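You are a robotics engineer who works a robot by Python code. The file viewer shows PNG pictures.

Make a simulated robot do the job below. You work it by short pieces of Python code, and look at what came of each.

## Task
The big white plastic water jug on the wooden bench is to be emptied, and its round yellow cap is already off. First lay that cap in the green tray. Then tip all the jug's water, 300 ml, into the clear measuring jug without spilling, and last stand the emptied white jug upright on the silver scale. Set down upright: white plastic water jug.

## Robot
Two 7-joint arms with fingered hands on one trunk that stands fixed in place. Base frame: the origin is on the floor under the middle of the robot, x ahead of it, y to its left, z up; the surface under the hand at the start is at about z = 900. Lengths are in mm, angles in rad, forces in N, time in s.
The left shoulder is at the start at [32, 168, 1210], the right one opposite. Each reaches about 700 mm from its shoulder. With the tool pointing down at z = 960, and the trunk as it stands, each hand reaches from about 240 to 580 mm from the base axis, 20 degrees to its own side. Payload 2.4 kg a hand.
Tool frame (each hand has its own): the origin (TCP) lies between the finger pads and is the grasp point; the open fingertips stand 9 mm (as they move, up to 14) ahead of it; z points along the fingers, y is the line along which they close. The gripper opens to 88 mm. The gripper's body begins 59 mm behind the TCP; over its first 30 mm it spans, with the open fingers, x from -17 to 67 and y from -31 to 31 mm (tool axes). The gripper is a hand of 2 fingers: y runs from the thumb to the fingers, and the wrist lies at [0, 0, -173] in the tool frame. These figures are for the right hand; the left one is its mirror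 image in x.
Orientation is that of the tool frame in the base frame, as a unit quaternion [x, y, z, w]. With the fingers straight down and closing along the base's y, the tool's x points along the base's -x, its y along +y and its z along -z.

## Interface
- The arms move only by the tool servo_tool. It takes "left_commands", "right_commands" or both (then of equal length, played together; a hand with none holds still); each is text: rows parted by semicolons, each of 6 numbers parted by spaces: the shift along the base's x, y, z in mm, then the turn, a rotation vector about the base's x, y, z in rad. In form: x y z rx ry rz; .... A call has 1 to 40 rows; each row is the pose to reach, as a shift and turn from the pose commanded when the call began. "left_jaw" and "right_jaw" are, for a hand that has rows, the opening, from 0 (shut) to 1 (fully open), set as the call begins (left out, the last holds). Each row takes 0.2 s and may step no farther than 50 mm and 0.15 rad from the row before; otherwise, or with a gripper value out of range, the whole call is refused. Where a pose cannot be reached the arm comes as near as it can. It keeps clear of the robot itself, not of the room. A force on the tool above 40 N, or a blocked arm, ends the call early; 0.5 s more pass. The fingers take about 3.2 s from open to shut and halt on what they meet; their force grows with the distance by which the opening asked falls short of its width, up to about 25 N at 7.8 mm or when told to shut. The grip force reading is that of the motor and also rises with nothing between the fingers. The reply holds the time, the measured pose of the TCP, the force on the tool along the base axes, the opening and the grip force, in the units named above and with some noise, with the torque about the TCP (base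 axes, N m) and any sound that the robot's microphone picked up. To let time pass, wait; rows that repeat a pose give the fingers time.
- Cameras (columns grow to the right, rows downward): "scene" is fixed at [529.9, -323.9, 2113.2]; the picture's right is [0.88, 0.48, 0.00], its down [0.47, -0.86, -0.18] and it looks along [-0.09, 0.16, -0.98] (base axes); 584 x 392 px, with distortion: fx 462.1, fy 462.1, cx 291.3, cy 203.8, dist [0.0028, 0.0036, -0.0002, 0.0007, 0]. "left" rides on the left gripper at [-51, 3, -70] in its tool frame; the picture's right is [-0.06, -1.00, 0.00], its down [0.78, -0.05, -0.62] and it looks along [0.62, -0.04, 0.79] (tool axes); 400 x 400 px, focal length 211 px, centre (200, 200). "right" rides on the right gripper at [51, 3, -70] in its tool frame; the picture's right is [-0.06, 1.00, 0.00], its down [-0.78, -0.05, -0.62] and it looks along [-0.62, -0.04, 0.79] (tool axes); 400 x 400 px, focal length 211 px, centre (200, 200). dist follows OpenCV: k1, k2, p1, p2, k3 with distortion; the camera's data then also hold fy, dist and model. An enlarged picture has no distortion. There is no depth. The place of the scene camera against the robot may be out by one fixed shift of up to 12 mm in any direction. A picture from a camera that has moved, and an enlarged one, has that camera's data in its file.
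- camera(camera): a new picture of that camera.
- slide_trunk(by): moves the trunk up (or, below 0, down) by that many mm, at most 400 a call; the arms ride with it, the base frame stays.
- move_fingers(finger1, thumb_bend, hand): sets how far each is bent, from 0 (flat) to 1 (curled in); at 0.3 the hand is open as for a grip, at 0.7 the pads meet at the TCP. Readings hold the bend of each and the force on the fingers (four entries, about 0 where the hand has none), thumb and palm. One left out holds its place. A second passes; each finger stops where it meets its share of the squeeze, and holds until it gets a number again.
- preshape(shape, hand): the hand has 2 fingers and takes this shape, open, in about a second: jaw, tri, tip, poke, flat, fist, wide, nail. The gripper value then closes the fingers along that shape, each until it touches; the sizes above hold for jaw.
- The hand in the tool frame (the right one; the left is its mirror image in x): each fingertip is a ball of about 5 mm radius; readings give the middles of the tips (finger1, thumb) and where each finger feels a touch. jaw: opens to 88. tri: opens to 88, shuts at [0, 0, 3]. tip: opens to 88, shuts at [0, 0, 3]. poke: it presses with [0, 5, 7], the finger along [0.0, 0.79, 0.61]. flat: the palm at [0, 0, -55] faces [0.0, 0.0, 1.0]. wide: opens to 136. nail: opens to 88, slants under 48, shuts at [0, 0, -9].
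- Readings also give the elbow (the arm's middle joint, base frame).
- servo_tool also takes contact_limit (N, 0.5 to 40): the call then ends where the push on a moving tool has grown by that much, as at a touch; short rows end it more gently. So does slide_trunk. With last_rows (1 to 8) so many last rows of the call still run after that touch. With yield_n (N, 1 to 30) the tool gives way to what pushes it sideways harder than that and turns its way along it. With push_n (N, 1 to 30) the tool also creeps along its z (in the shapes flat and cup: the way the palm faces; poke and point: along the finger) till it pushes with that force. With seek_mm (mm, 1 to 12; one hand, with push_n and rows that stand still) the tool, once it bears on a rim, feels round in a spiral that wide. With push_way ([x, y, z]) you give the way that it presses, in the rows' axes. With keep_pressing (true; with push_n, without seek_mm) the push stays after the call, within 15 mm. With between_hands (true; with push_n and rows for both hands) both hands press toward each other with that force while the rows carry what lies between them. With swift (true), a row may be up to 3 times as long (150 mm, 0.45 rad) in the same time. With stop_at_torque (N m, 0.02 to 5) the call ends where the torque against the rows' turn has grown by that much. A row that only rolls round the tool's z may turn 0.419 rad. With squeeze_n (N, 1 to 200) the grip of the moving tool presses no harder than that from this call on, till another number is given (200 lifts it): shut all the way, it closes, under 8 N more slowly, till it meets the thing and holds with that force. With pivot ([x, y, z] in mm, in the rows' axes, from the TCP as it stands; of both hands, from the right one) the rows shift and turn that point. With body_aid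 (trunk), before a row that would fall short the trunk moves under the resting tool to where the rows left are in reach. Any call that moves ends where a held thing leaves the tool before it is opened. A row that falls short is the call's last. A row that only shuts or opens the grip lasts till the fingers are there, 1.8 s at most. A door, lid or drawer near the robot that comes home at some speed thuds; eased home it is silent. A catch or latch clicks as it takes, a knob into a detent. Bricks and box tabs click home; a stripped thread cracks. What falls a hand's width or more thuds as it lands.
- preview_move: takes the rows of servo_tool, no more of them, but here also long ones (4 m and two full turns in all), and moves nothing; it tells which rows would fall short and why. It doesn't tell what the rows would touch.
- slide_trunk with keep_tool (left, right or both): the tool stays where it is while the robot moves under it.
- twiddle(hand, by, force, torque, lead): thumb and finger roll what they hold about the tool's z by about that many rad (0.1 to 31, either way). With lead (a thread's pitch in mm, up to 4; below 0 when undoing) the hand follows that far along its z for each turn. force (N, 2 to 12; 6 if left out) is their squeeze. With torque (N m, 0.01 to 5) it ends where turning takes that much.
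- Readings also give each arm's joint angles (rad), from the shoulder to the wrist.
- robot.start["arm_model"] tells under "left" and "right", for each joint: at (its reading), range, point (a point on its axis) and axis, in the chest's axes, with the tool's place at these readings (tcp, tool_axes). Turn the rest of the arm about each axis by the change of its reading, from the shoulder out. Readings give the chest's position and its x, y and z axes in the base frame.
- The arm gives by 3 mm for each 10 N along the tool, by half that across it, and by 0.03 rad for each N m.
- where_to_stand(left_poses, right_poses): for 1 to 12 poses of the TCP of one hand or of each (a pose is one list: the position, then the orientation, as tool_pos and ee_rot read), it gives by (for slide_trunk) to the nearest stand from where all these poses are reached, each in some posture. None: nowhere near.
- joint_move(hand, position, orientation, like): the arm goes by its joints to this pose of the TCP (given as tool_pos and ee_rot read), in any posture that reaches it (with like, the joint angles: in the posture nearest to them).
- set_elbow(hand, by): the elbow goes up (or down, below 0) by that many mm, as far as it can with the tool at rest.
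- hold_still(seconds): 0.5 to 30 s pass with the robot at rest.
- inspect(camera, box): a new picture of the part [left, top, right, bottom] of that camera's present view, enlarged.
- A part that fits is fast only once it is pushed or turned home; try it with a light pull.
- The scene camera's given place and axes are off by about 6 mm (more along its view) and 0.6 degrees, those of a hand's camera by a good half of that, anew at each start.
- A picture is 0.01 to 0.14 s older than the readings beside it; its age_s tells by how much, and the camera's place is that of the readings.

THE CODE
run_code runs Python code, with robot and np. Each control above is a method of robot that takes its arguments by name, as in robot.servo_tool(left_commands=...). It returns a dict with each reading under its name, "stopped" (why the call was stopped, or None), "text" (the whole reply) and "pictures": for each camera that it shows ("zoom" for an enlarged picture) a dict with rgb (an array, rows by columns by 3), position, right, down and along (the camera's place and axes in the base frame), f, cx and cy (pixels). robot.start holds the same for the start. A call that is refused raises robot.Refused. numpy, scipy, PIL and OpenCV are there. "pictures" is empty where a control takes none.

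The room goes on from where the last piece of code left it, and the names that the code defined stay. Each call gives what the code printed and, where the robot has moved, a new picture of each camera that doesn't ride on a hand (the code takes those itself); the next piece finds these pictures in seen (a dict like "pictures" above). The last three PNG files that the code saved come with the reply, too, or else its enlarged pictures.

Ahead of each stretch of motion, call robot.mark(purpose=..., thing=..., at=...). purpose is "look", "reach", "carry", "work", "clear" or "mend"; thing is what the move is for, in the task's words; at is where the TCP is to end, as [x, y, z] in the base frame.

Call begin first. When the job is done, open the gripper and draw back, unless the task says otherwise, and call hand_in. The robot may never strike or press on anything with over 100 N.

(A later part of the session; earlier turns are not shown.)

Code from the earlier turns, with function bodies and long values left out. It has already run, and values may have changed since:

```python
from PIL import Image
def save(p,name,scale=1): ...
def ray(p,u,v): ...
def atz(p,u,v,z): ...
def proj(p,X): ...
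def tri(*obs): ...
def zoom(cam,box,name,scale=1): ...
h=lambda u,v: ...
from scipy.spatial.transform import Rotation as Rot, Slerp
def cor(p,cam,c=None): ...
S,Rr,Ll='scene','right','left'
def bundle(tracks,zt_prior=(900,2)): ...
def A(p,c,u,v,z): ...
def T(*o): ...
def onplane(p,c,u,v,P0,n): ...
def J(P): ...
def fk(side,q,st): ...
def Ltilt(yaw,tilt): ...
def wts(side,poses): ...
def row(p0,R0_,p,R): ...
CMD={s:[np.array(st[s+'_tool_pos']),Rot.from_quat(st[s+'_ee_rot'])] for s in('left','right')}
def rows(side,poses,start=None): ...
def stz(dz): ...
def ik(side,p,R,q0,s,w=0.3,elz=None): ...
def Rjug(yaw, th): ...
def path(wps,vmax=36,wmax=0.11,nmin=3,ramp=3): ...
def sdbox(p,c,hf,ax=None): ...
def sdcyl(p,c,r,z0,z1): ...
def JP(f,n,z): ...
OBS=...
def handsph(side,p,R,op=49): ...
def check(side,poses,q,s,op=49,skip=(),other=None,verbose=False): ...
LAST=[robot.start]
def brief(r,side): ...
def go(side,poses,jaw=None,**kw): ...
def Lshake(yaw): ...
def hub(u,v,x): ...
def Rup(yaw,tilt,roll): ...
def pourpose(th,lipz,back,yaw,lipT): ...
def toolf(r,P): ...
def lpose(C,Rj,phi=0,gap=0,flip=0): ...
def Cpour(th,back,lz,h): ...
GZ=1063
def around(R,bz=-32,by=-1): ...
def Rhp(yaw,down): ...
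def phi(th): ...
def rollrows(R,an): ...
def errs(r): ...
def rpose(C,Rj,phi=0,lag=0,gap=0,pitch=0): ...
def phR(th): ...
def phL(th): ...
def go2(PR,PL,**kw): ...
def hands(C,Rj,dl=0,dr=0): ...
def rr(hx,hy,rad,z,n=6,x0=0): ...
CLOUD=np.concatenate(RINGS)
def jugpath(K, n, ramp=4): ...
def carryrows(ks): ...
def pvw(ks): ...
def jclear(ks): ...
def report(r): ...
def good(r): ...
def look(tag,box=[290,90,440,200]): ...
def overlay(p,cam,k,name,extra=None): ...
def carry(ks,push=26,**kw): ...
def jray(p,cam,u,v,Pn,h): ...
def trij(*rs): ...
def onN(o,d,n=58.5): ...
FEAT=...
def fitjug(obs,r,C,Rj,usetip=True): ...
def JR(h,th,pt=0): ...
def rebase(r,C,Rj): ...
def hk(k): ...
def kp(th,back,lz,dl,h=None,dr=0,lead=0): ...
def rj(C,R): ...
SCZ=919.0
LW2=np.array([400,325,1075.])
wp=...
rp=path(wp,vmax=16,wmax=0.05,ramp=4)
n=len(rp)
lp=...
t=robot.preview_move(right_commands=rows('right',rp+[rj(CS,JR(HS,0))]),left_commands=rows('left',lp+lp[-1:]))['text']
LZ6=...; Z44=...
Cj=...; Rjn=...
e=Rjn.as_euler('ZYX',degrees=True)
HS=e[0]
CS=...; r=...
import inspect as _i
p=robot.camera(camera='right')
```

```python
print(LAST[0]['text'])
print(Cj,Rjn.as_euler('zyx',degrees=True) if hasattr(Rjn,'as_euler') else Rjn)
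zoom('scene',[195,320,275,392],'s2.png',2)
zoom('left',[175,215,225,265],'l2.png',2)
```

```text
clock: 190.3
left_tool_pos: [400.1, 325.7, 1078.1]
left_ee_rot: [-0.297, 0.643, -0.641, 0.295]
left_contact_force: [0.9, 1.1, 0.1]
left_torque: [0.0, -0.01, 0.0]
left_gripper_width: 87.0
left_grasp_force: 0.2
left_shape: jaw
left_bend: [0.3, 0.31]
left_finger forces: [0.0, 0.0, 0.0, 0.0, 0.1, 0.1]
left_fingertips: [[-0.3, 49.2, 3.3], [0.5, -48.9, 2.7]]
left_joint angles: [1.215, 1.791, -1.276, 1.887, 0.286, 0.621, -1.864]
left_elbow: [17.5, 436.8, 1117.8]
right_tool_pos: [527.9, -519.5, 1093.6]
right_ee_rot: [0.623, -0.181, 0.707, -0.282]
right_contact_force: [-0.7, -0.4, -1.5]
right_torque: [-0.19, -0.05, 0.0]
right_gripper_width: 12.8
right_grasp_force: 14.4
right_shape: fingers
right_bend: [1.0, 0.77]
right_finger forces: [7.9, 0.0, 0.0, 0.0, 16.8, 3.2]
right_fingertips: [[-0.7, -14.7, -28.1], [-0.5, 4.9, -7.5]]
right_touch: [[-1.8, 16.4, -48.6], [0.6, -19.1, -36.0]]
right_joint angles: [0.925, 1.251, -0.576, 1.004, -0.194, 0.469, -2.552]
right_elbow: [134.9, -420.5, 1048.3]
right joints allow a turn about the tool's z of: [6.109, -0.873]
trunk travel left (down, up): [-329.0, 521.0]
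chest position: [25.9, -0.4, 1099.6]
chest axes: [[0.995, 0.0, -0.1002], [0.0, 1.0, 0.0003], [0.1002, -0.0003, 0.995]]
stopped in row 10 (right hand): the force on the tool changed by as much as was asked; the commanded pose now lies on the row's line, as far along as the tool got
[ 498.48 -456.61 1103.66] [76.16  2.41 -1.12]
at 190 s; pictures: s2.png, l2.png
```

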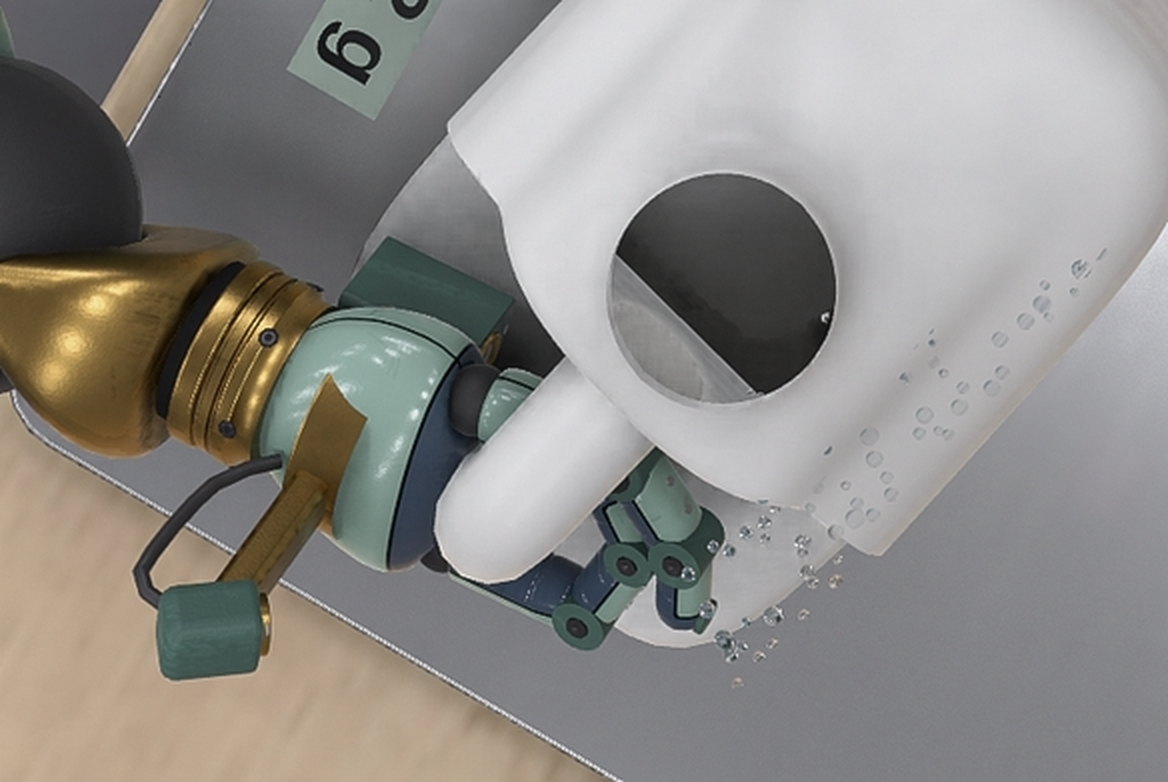

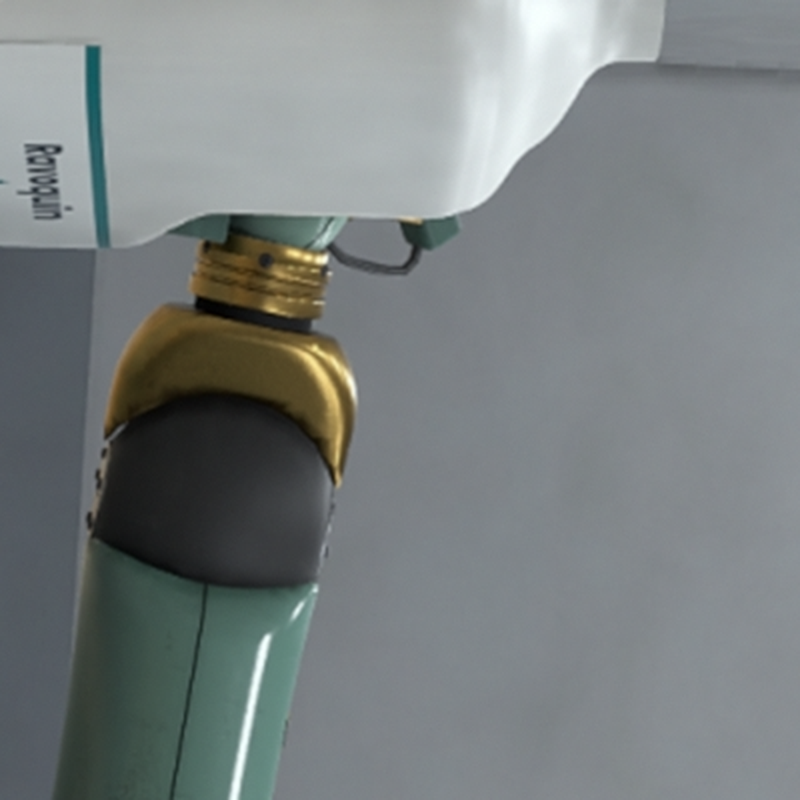

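```python
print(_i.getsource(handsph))
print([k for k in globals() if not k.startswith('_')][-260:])
print(FEAT); print(CLOUD.shape, CLOUD.min(0), CLOUD.max(0)); print(list(OBS))
zoom('scene',[330,20,450,110],'s3.png',2)
save(robot.camera(camera='scene')['pictures']['scene'],'sc.png',2)
```

```text
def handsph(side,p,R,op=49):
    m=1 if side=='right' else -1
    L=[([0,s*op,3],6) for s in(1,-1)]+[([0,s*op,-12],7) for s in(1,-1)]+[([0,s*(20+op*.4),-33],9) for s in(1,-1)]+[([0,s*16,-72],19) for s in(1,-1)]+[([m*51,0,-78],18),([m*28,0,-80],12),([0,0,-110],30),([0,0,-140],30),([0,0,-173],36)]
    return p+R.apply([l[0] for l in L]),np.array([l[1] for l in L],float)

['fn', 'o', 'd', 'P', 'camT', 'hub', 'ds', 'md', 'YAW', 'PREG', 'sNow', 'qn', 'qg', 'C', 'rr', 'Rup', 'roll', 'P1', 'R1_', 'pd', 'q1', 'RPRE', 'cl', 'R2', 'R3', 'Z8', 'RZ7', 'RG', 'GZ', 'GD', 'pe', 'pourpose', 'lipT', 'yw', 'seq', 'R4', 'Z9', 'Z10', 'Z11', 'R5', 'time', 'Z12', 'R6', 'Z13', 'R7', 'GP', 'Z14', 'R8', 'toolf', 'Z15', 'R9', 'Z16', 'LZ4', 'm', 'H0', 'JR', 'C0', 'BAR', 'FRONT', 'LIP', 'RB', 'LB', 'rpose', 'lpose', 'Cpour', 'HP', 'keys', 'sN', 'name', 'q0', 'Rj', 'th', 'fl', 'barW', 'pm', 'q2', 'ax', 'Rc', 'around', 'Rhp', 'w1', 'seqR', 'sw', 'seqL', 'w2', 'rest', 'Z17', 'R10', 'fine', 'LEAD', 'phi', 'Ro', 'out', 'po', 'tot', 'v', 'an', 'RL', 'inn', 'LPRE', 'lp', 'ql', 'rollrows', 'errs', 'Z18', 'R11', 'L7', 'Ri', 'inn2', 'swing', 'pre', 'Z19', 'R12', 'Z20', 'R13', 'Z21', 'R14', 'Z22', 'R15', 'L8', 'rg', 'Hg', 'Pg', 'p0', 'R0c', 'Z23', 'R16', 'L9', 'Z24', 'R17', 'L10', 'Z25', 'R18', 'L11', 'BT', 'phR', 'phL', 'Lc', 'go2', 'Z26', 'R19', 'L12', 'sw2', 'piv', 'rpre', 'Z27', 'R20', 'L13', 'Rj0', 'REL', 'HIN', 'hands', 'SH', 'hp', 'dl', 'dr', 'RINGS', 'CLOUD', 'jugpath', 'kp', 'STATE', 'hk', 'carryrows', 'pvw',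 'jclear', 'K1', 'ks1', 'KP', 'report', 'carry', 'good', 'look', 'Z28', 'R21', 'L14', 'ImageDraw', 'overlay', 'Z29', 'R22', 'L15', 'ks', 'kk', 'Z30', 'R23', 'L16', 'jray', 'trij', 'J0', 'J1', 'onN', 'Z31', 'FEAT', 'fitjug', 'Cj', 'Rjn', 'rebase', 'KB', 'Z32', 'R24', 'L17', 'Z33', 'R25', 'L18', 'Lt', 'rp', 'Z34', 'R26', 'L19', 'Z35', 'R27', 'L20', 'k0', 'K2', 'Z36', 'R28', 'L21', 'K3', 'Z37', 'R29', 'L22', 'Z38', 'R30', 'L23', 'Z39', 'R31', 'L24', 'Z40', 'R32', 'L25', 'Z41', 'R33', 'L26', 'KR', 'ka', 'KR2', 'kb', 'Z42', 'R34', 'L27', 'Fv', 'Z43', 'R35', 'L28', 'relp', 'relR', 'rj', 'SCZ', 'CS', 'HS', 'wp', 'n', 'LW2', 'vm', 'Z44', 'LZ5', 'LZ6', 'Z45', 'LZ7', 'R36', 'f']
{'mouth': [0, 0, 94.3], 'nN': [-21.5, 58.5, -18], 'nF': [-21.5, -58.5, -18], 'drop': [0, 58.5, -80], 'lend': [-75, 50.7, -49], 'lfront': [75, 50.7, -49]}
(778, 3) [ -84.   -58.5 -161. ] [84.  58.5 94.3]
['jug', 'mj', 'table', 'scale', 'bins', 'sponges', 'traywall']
at 190 s; pictures: s3.png, sc.png
```

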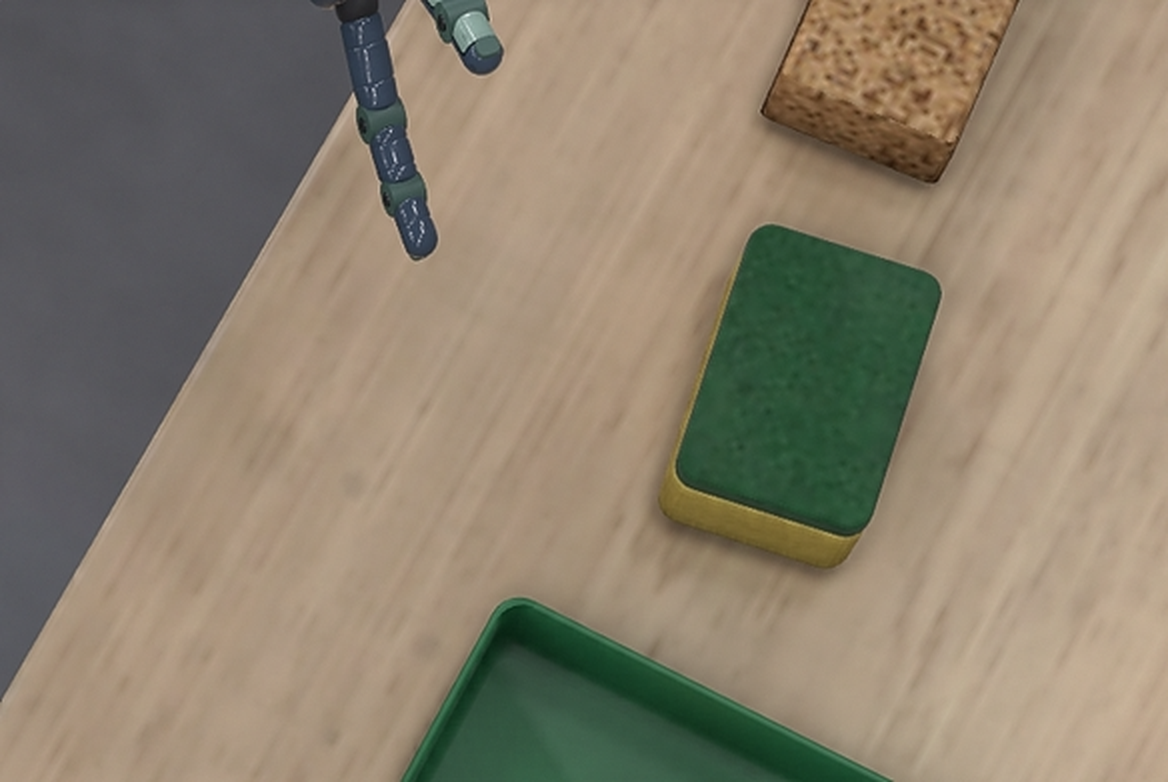

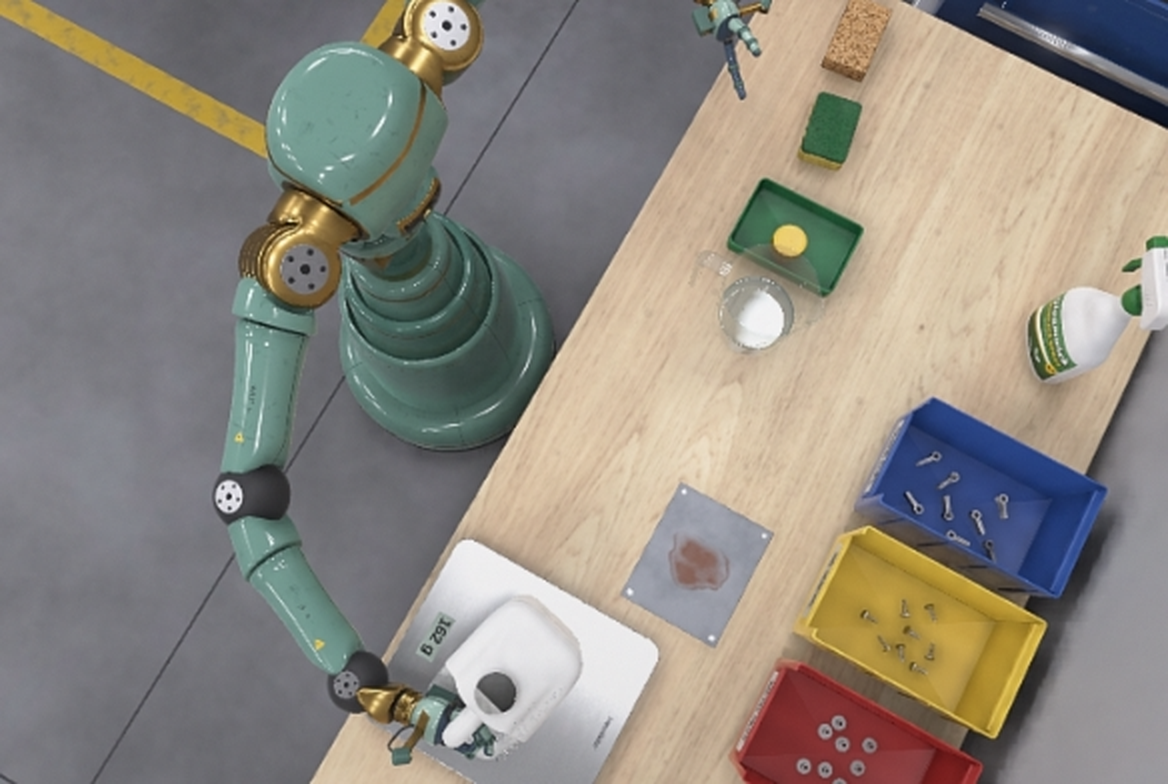

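```python
p0,R0_=CMD['right']; bar=p0+R0_.apply([0,0,-45])
zt=R0_.apply([0,0,1])
R1=Rot.from_rotvec(zt*np.radians(-16))*R0_
bar1=bar+np.array([0.3,1.0,-1.0])
p1=bar1-R1.apply([0,0,-45])
robot.mark(purpose='carry',thing='white plastic water jug',at=[float(x) for x in p1])
ps=path([(p0,R0_),(p1,R1)],wmax=0.07,ramp=2)
print(len(ps))
r=go('right',ps)
zoom('scene',[170,265,335,392],'s.png',2)
zoom('left',[140,165,250,275],'l.png',2)
save(robot.camera(camera='right')['pictures']['right'],'r.png',2)
```

```text
6
stop None t 192.1 chest [25.7, -0.4, 1099.6]
{'tool_pos': [526.4, -518.5, 1090.8], 'ee_rot': [0.641, -0.097, 0.74, -0.182], 'contact_force': [-0.1, -0.1, 0.5], 'torque': [0.0, 0.01, 0.01], 'gripper_width': 12.5, 'grasp_force': 0.5, 'shape': 'fingers', 'bend': [1.0, 0.77], 'finger forces': [0.6, 0.0, 0.0, 0.1, 0.0, 0.4], 'fingertips': [[-0.7, -14.1, -27.7], [-0.7, 4.1, -6.2]], 'touch': [[-2.3, 14.1, -46.7], None], 'joint angles': [0.873, 1.234, -0.492, 1.016, -0.264, 0.463, -2.787], 'elbow': [133.0, -421.4, 1041.5]}
right joints allow a turn about the tool's z of [6.283, -0.524]
err [-1.8  0.  -1.8] [ 0.48 -0.06 -0.26]
at 192 s; pictures: scene, s.png, l.png, r.png
```

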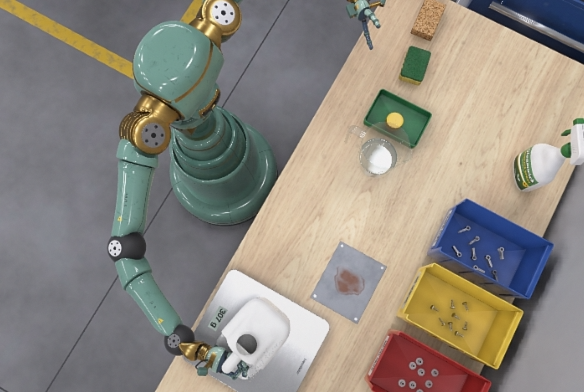

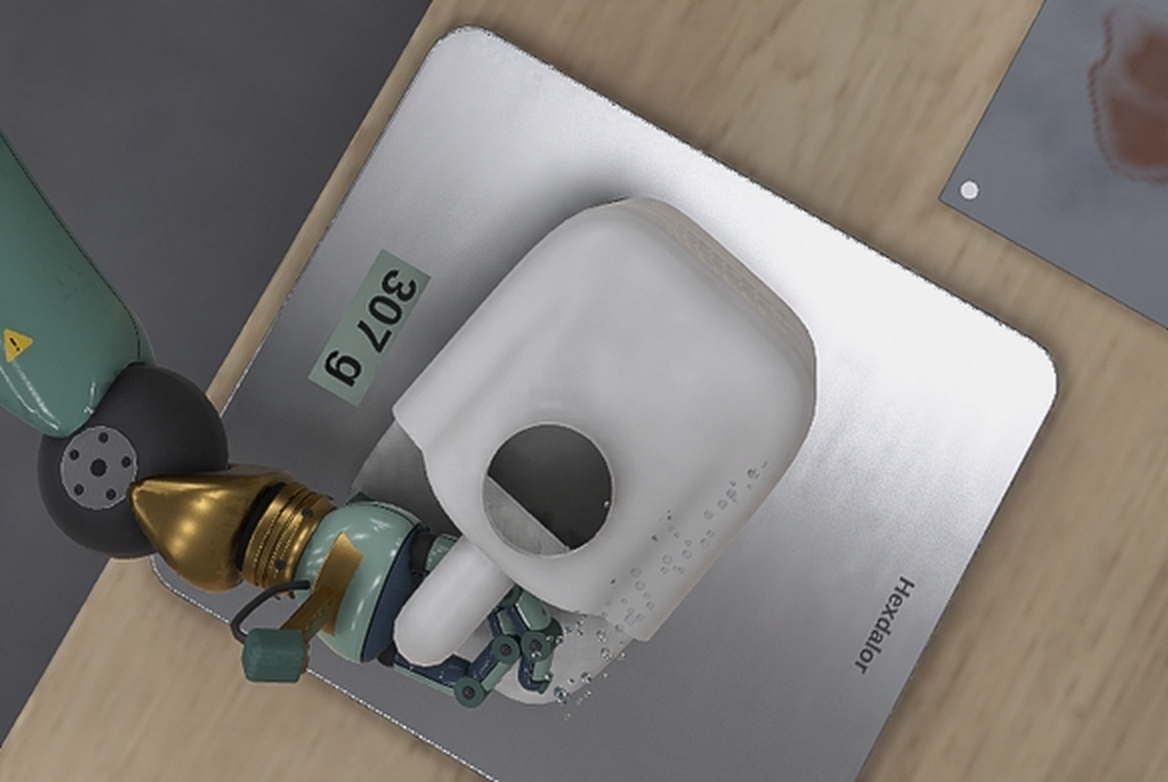

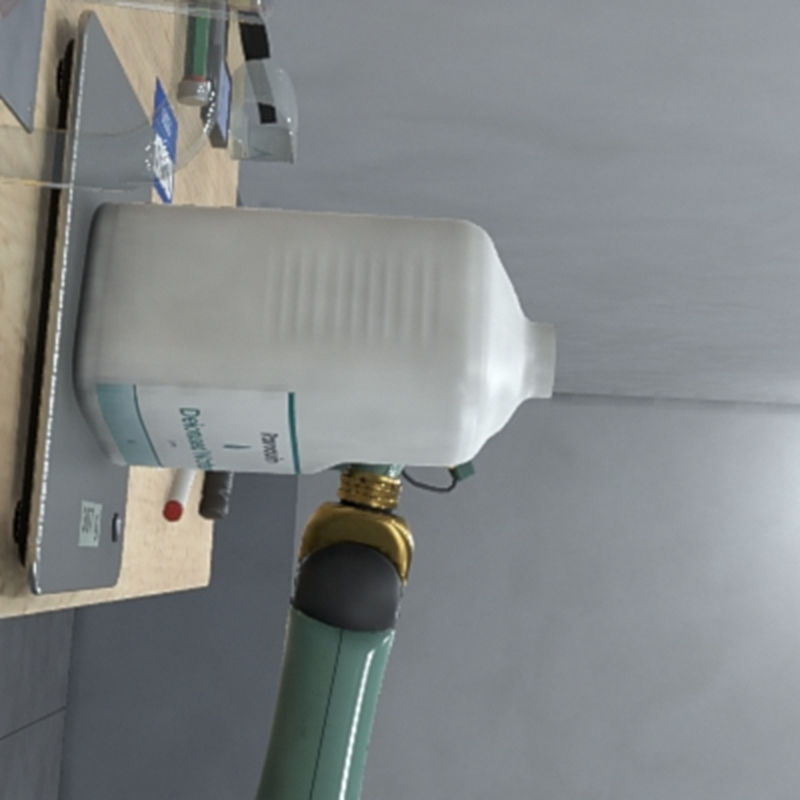

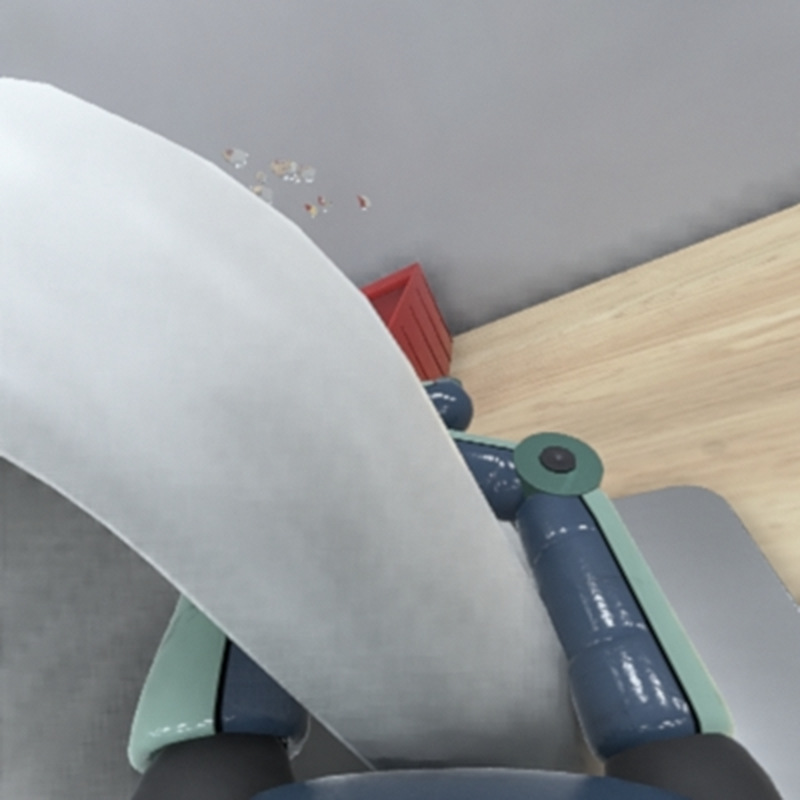

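```python
END=np.array([335.,-505.,1075.])
robot.mark(purpose='clear',thing='white plastic water jug',at=END.tolist())
r=robot.move_fingers(finger1=0.35,thumb_bend=0.54,hand='right'); brief(r,'right')
zoom('scene',[170,265,335,392],'s.png',2)
zoom('scene',[195,320,275,392],'s2.png',2)
save(robot.camera(camera='right')['pictures']['right'],'r.png',2)
```

```text
stop None t 193.3 chest [25.8, -0.5, 1099.6]
{'tool_pos': [526.3, -518.7, 1090.9], 'ee_rot': [0.64, -0.094, 0.741, -0.181], 'contact_force': [-0.6, -0.8, -0.6], 'mean force': [-0.14, -0.82, 0.14], 'torque': [0.0, 0.02, 0.06], 'gripper_width': 49.7, 'grasp_force': 0.1, 'shape': 'fingers', 'bend': [0.37, 0.47], 'finger forces': [0.0, 0.0, 0.0, 0.0, 0.8, 0.0], 'fingertips': [[-0.4, 41.9, 4.3], [0.9, -22.0, -1.3]], 'touch': [None, [-1.1, -45.6, -30.9]], 'joint angles': [0.871, 1.23, -0.487, 1.014, -0.265, 0.468, -2.796], 'elbow': [133.0, -421.4, 1041.5]}
at 193 s; pictures: scene, s.png, s2.png, r.png
```

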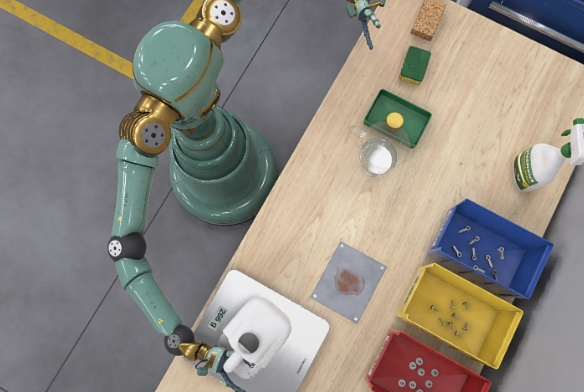

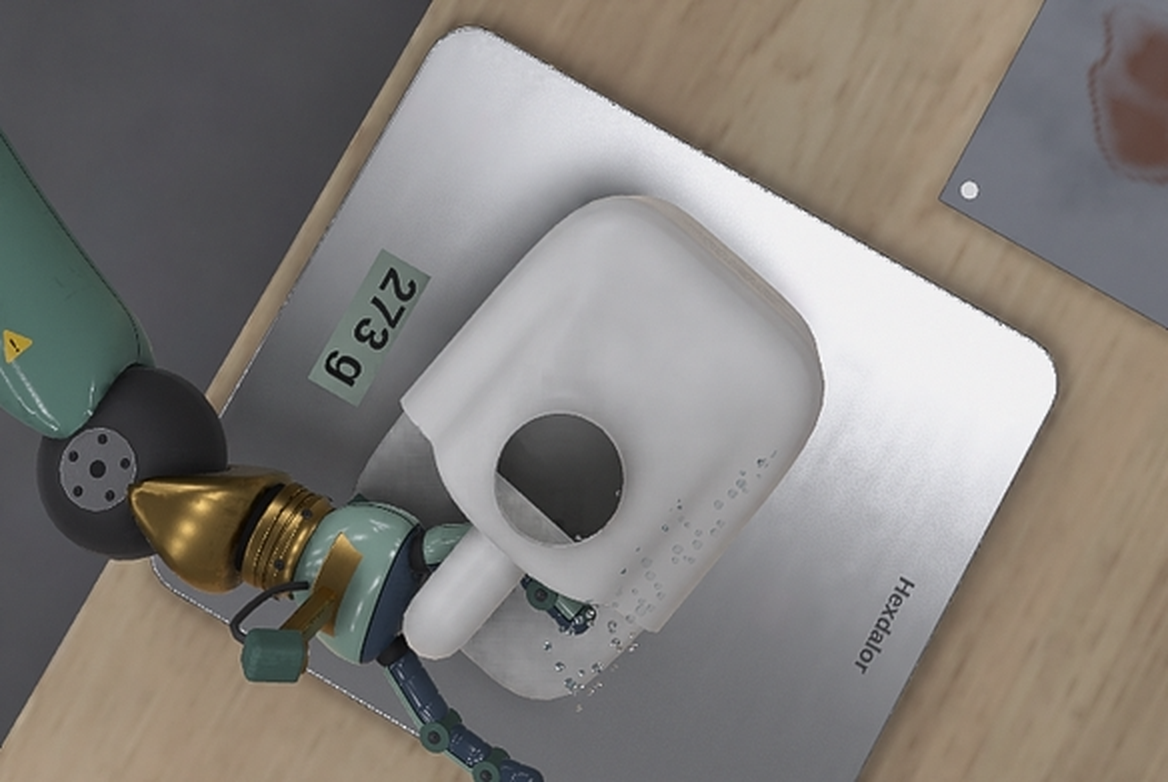

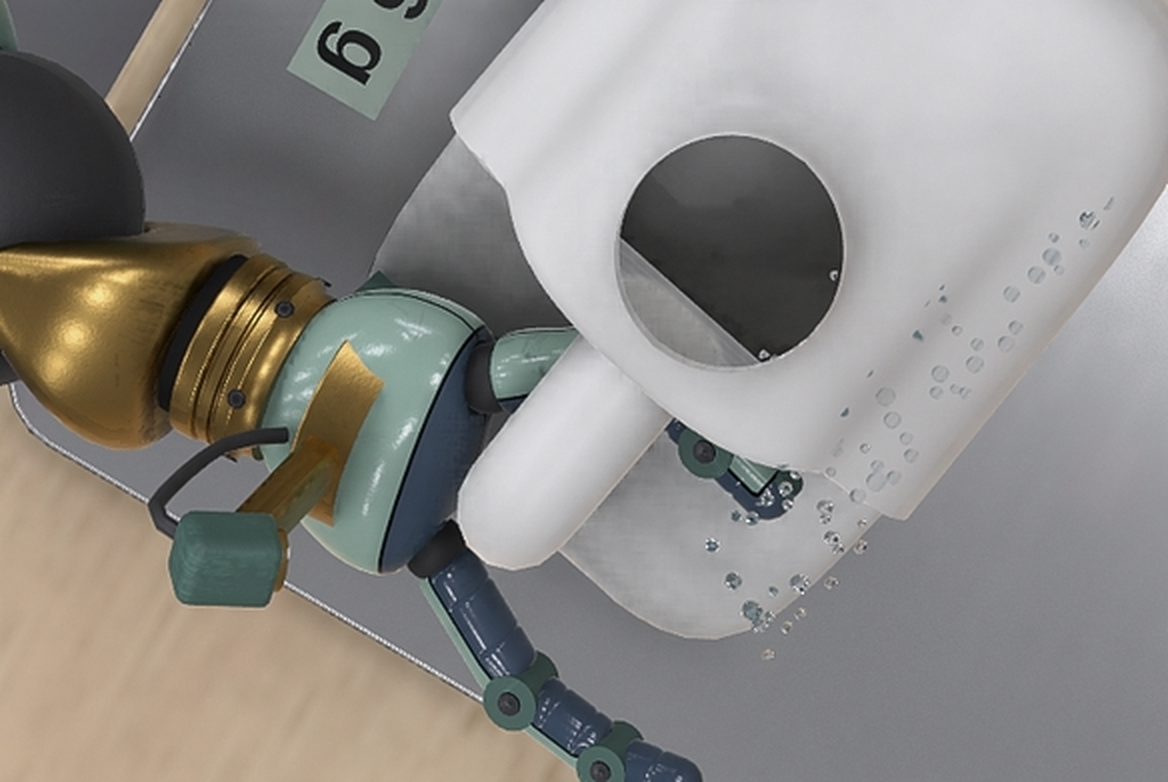

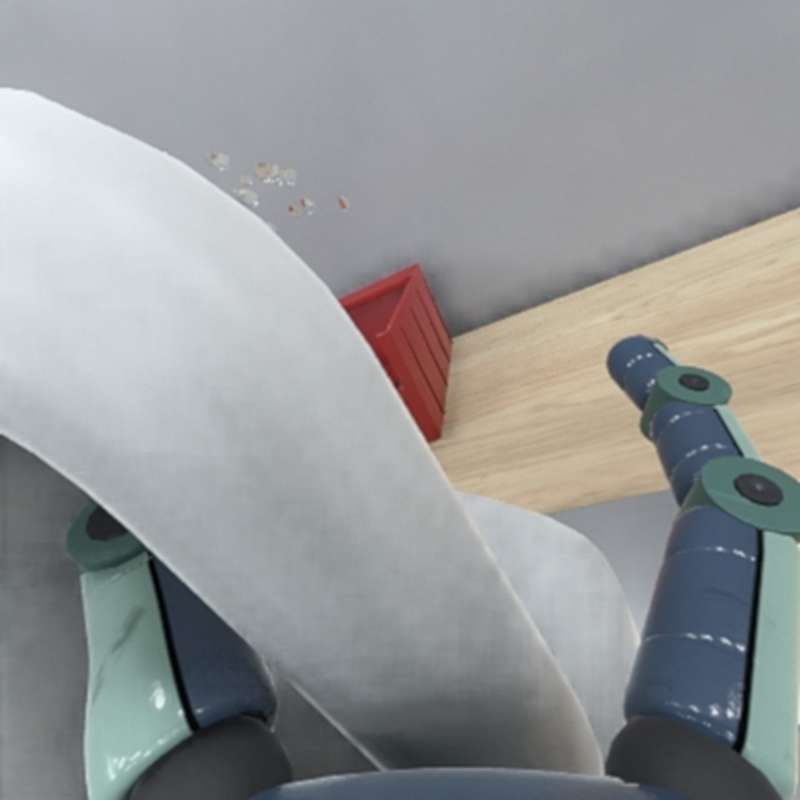

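```python
p0,R0_=CMD['right']
h=np.radians(1.0); d=-np.array([np.cos(h),np.sin(h),0])
ps=[(p0+d*s+np.array([0,0,min(2,s*0.05)]),R0_) for s in (3,9,18,30,46,66,88)]
pv=robot.preview_move(right_commands=rows('right',ps+[(END+[0,-10,20],R0_)])); print(pv['text'])
END=END+[0,-10,20]
robot.mark(purpose='clear',thing='white plastic water jug',at=END.tolist())
r=go('right',ps)
ok=r['stopped'] is None and max(r['right_finger forces'])<0.5
if ok:
    r=go('right',path([tuple(CMD['right']),(END,R0_)],vmax=20,ramp=2),jaw=1.0)
zoom('scene',[150,255,335,392],'s.png',2)
zoom('left',[140,165,250,275],'l.png',2)
save(robot.camera(camera='right')['pictures']['right'],'r.png',2)
```

```text
every row is in reach
right fingertips at the last pose, as now bent (base frame): [[344.0, -554.0, 1079.0], [332.0, -493.0, 1103.0]]
stop None t 196.2 chest [26.9, 0.3, 1099.6]
{'tool_pos': [440.4, -521.5, 1095.5], 'ee_rot': [0.64, -0.094, 0.741, -0.179], 'contact_force': [-0.1, 0.0, -0.8], 'torque': [-0.01, 0.0, -0.03], 'gripper_width': 53.7, 'grasp_force': 0.1, 'shape': 'fingers', 'bend': [0.35, 0.49], 'finger forces': [0.1, 0.1, 0.0, 0.0, 0.1, 0.0], 'fingertips': [[0.4, 42.9, 4.8], [0.1, -24.6, 1.2]], 'joint angles': [-0.253, 1.276, 0.613, 1.405, -0.333, 0.422, -2.669], 'elbow': [44.7, -430.5, 1027.3]}
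right joints allow a turn about the tool's z of [6.283, -0.873]
err [ 0.19 -1.46  0.9 ] [ 0.01 -0.25 -0.32]
stop None t 198.2 chest [26.3, -0.5, 1099.5]
{'tool_pos': [334.4, -515.7, 1094.2], 'ee_rot': [0.64, -0.094, 0.741, -0.179], 'contact_force': [-0.1, -0.7, 0.5], 'torque': [0.01, -0.03, 0.01], 'gripper_width': 0.0, 'grasp_force': 0.0, 'shape': 'fist', 'bend': [1.0, 0.68], 'finger forces': [0.0, 0.0, 0.0, 0.1, 0.0, 0.0], 'fingertips': [[0.0, -11.7, -57.7], [0.2, -4.1, -2.0]], 'joint angles': [-0.721, 0.97, 1.19, 1.716, -0.578, 0.532, -2.424], 'elbow': [-47.1, -409.8, 1002.3]}
right joints allow a turn about the tool's z of [5.934, -0.873]
err [-0.6 -0.7 -0.8] [ 0.01 -0.25 -0.32]
at 198 s; pictures: scene, s.png, l.png, r.png
```

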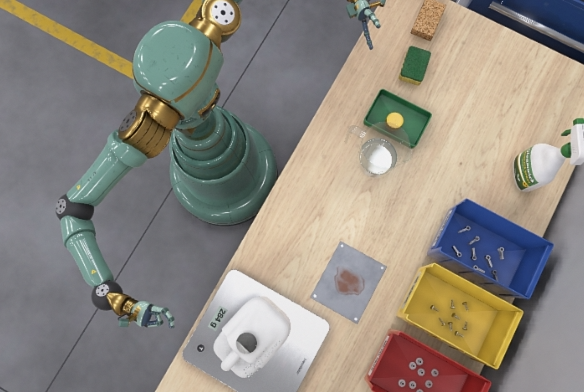

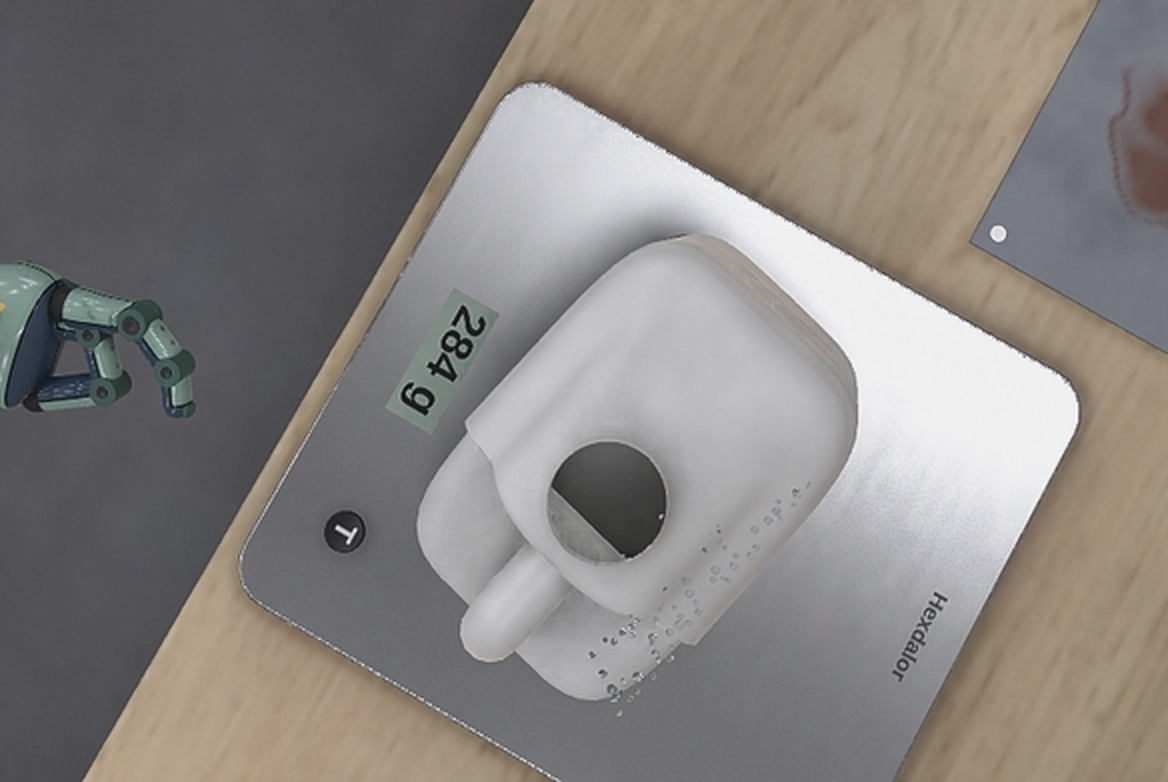

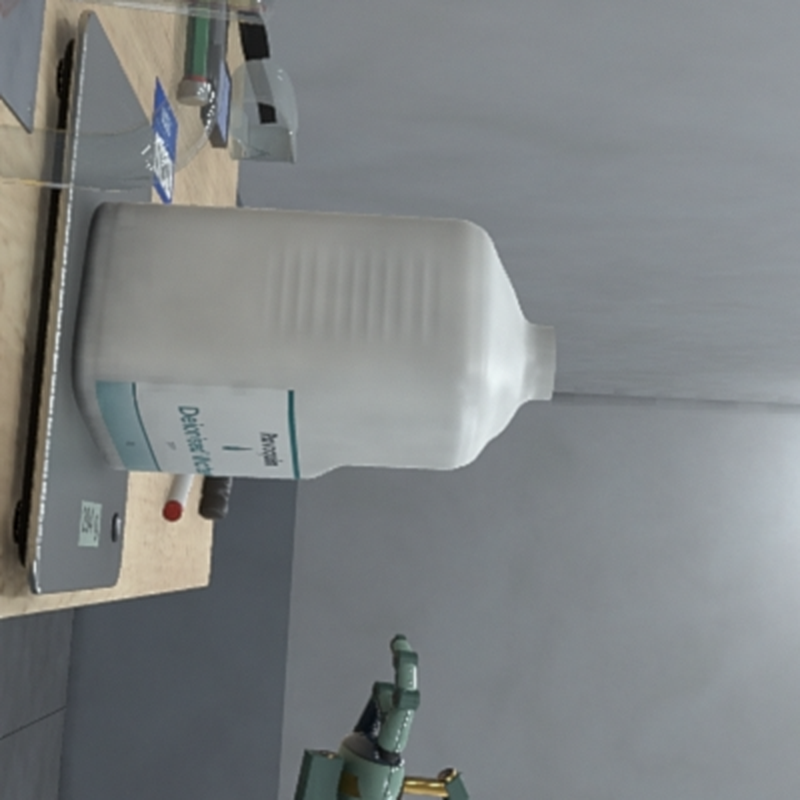

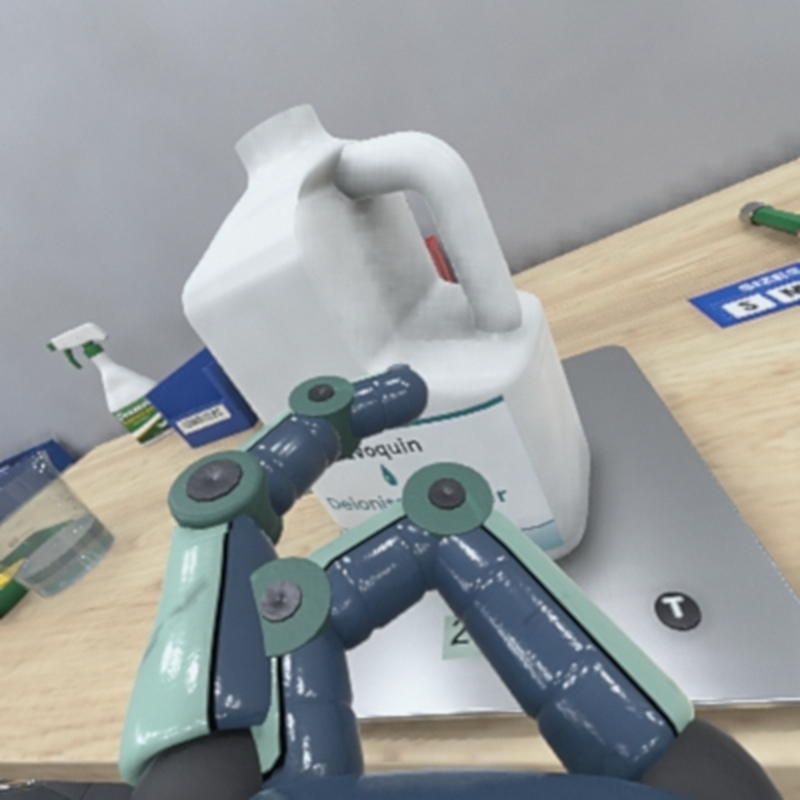

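```python
r=robot.preshape(shape='jaw',hand='right'); brief(r,'right')
z=robot.inspect(camera='left',box=[45,60,205,220])['pictures']['zoom']
Image.fromarray(np.asarray(z['rgb']).astype(np.uint8)).rotate(90).resize((900,900),Image.LANCZOS).save('l.png')
zoom('scene',[290,75,470,196],'s.png',2)
a=Image.fromarray(np.asarray(robot.start['pictures']['scene']['rgb']).astype(np.uint8))
b=Image.fromarray(np.asarray(robot.camera(camera='scene')['pictures']['scene']['rgb']).astype(np.uint8))
im=Image.new('RGB',(a.width*2,a.height)); im.paste(a,(0,0)); im.paste(b,(a.width,0)); im.resize((int(im.width*1.5),int(im.height*1.5)),Image.LANCZOS).save('cmp.png')
```

```text
stop None t 199.1 chest [26.4, -0.5, 1099.5]
{'tool_pos': [334.6, -515.8, 1094.0], 'ee_rot': [0.64, -0.094, 0.741, -0.179], 'contact_force': [0.7, -0.7, 0.2], 'torque': [0.02, 0.0, 0.01], 'gripper_width': 88.1, 'grasp_force': 0.1, 'shape': 'jaw', 'bend': [0.37, 0.22], 'finger forces': [0.0, 0.1, 0.0, 0.0, 0.1, 0.0], 'fingertips': [[0.2, 40.4, 7.2], [-0.1, -51.8, 0.9]], 'joint angles': [-0.719, 0.97, 1.19, 1.714, -0.578, 0.532, -2.424], 'elbow': [-47.1, -409.8, 1002.3]}
at 199 s; pictures: scene, l.png, s.png, cmp.png
```

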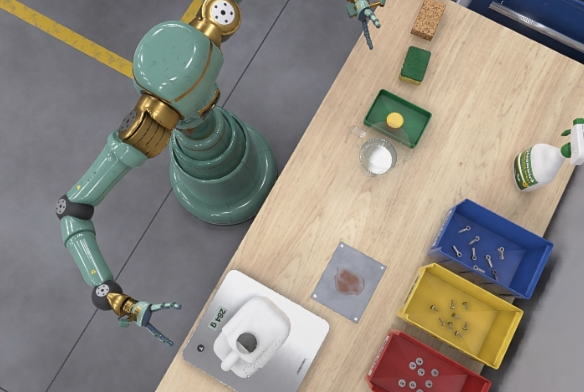

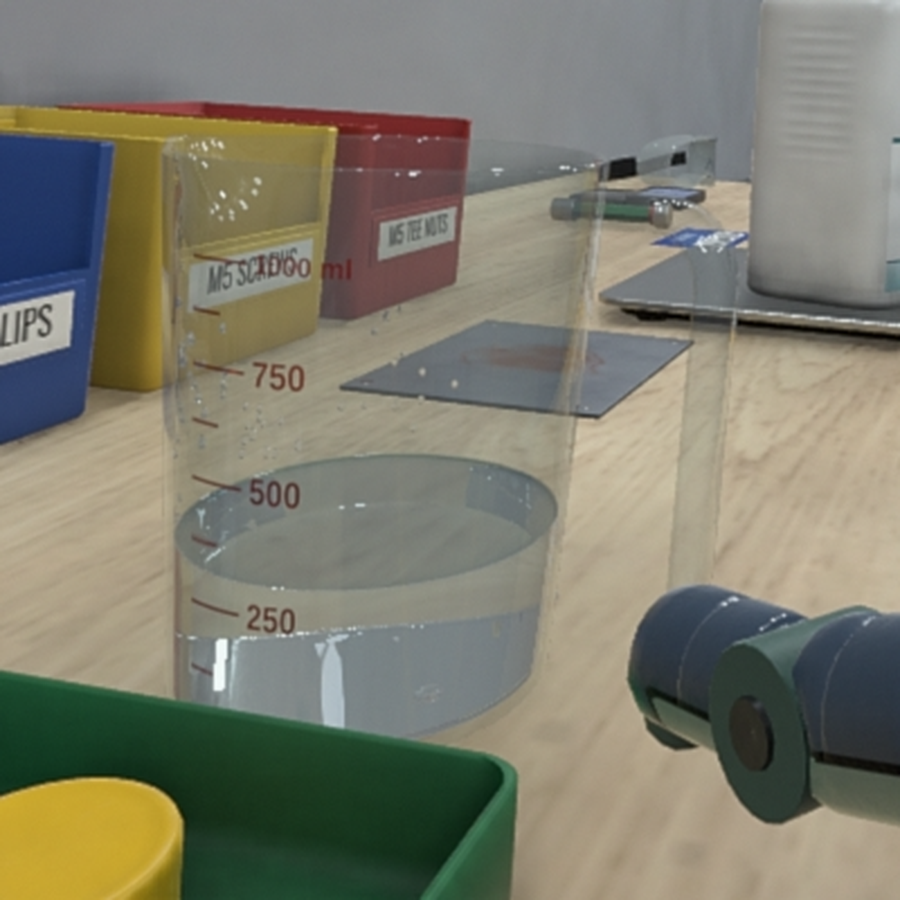

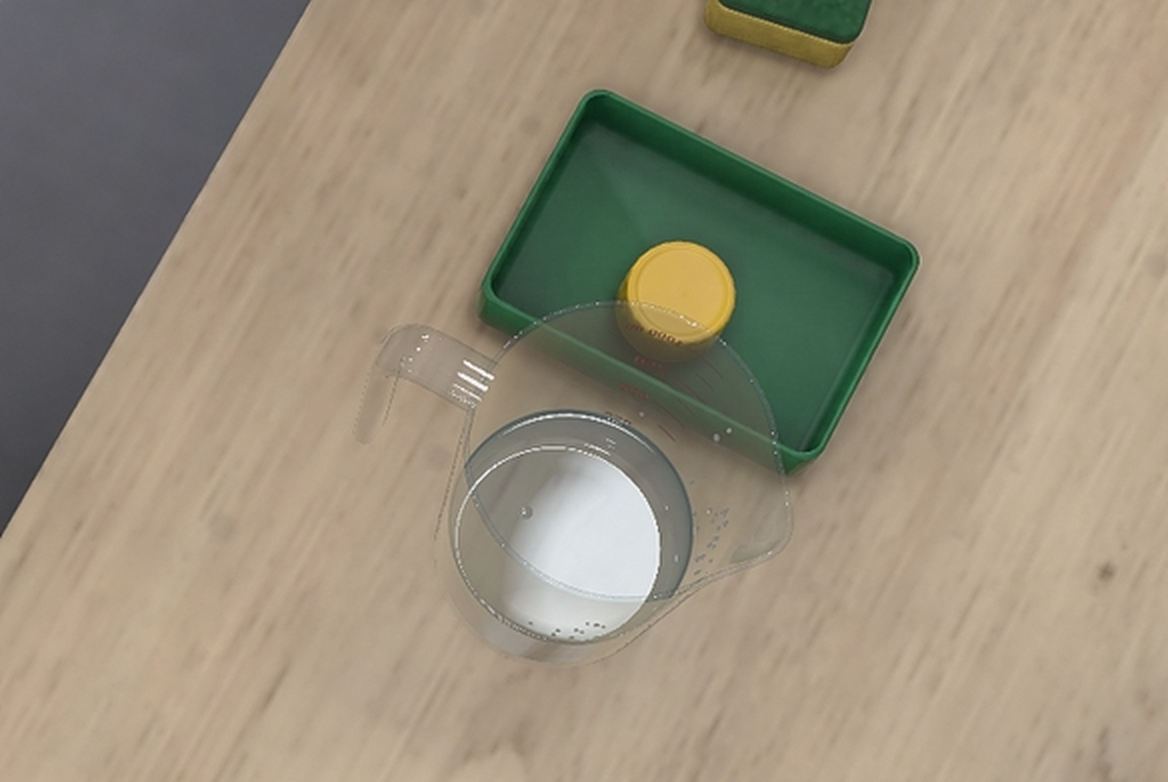

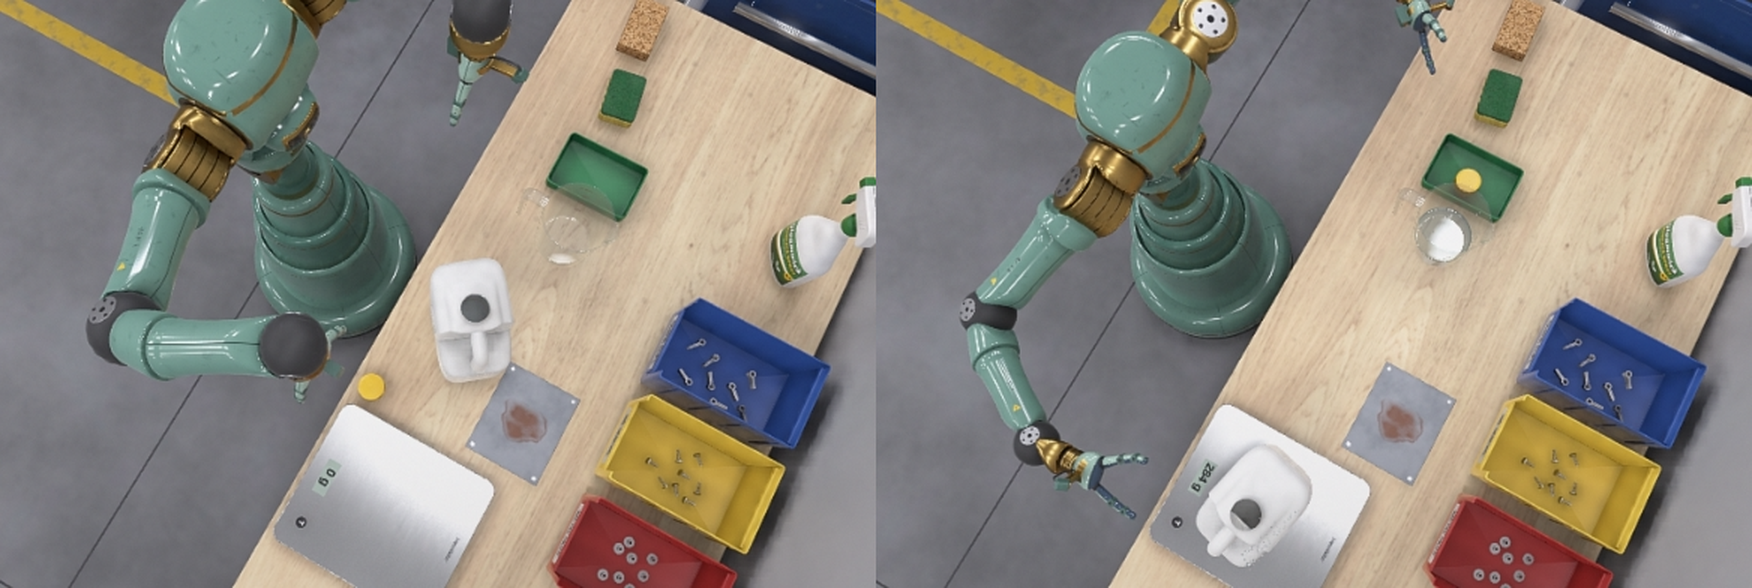

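Request:
hand_in()

```text
Handed in.
```

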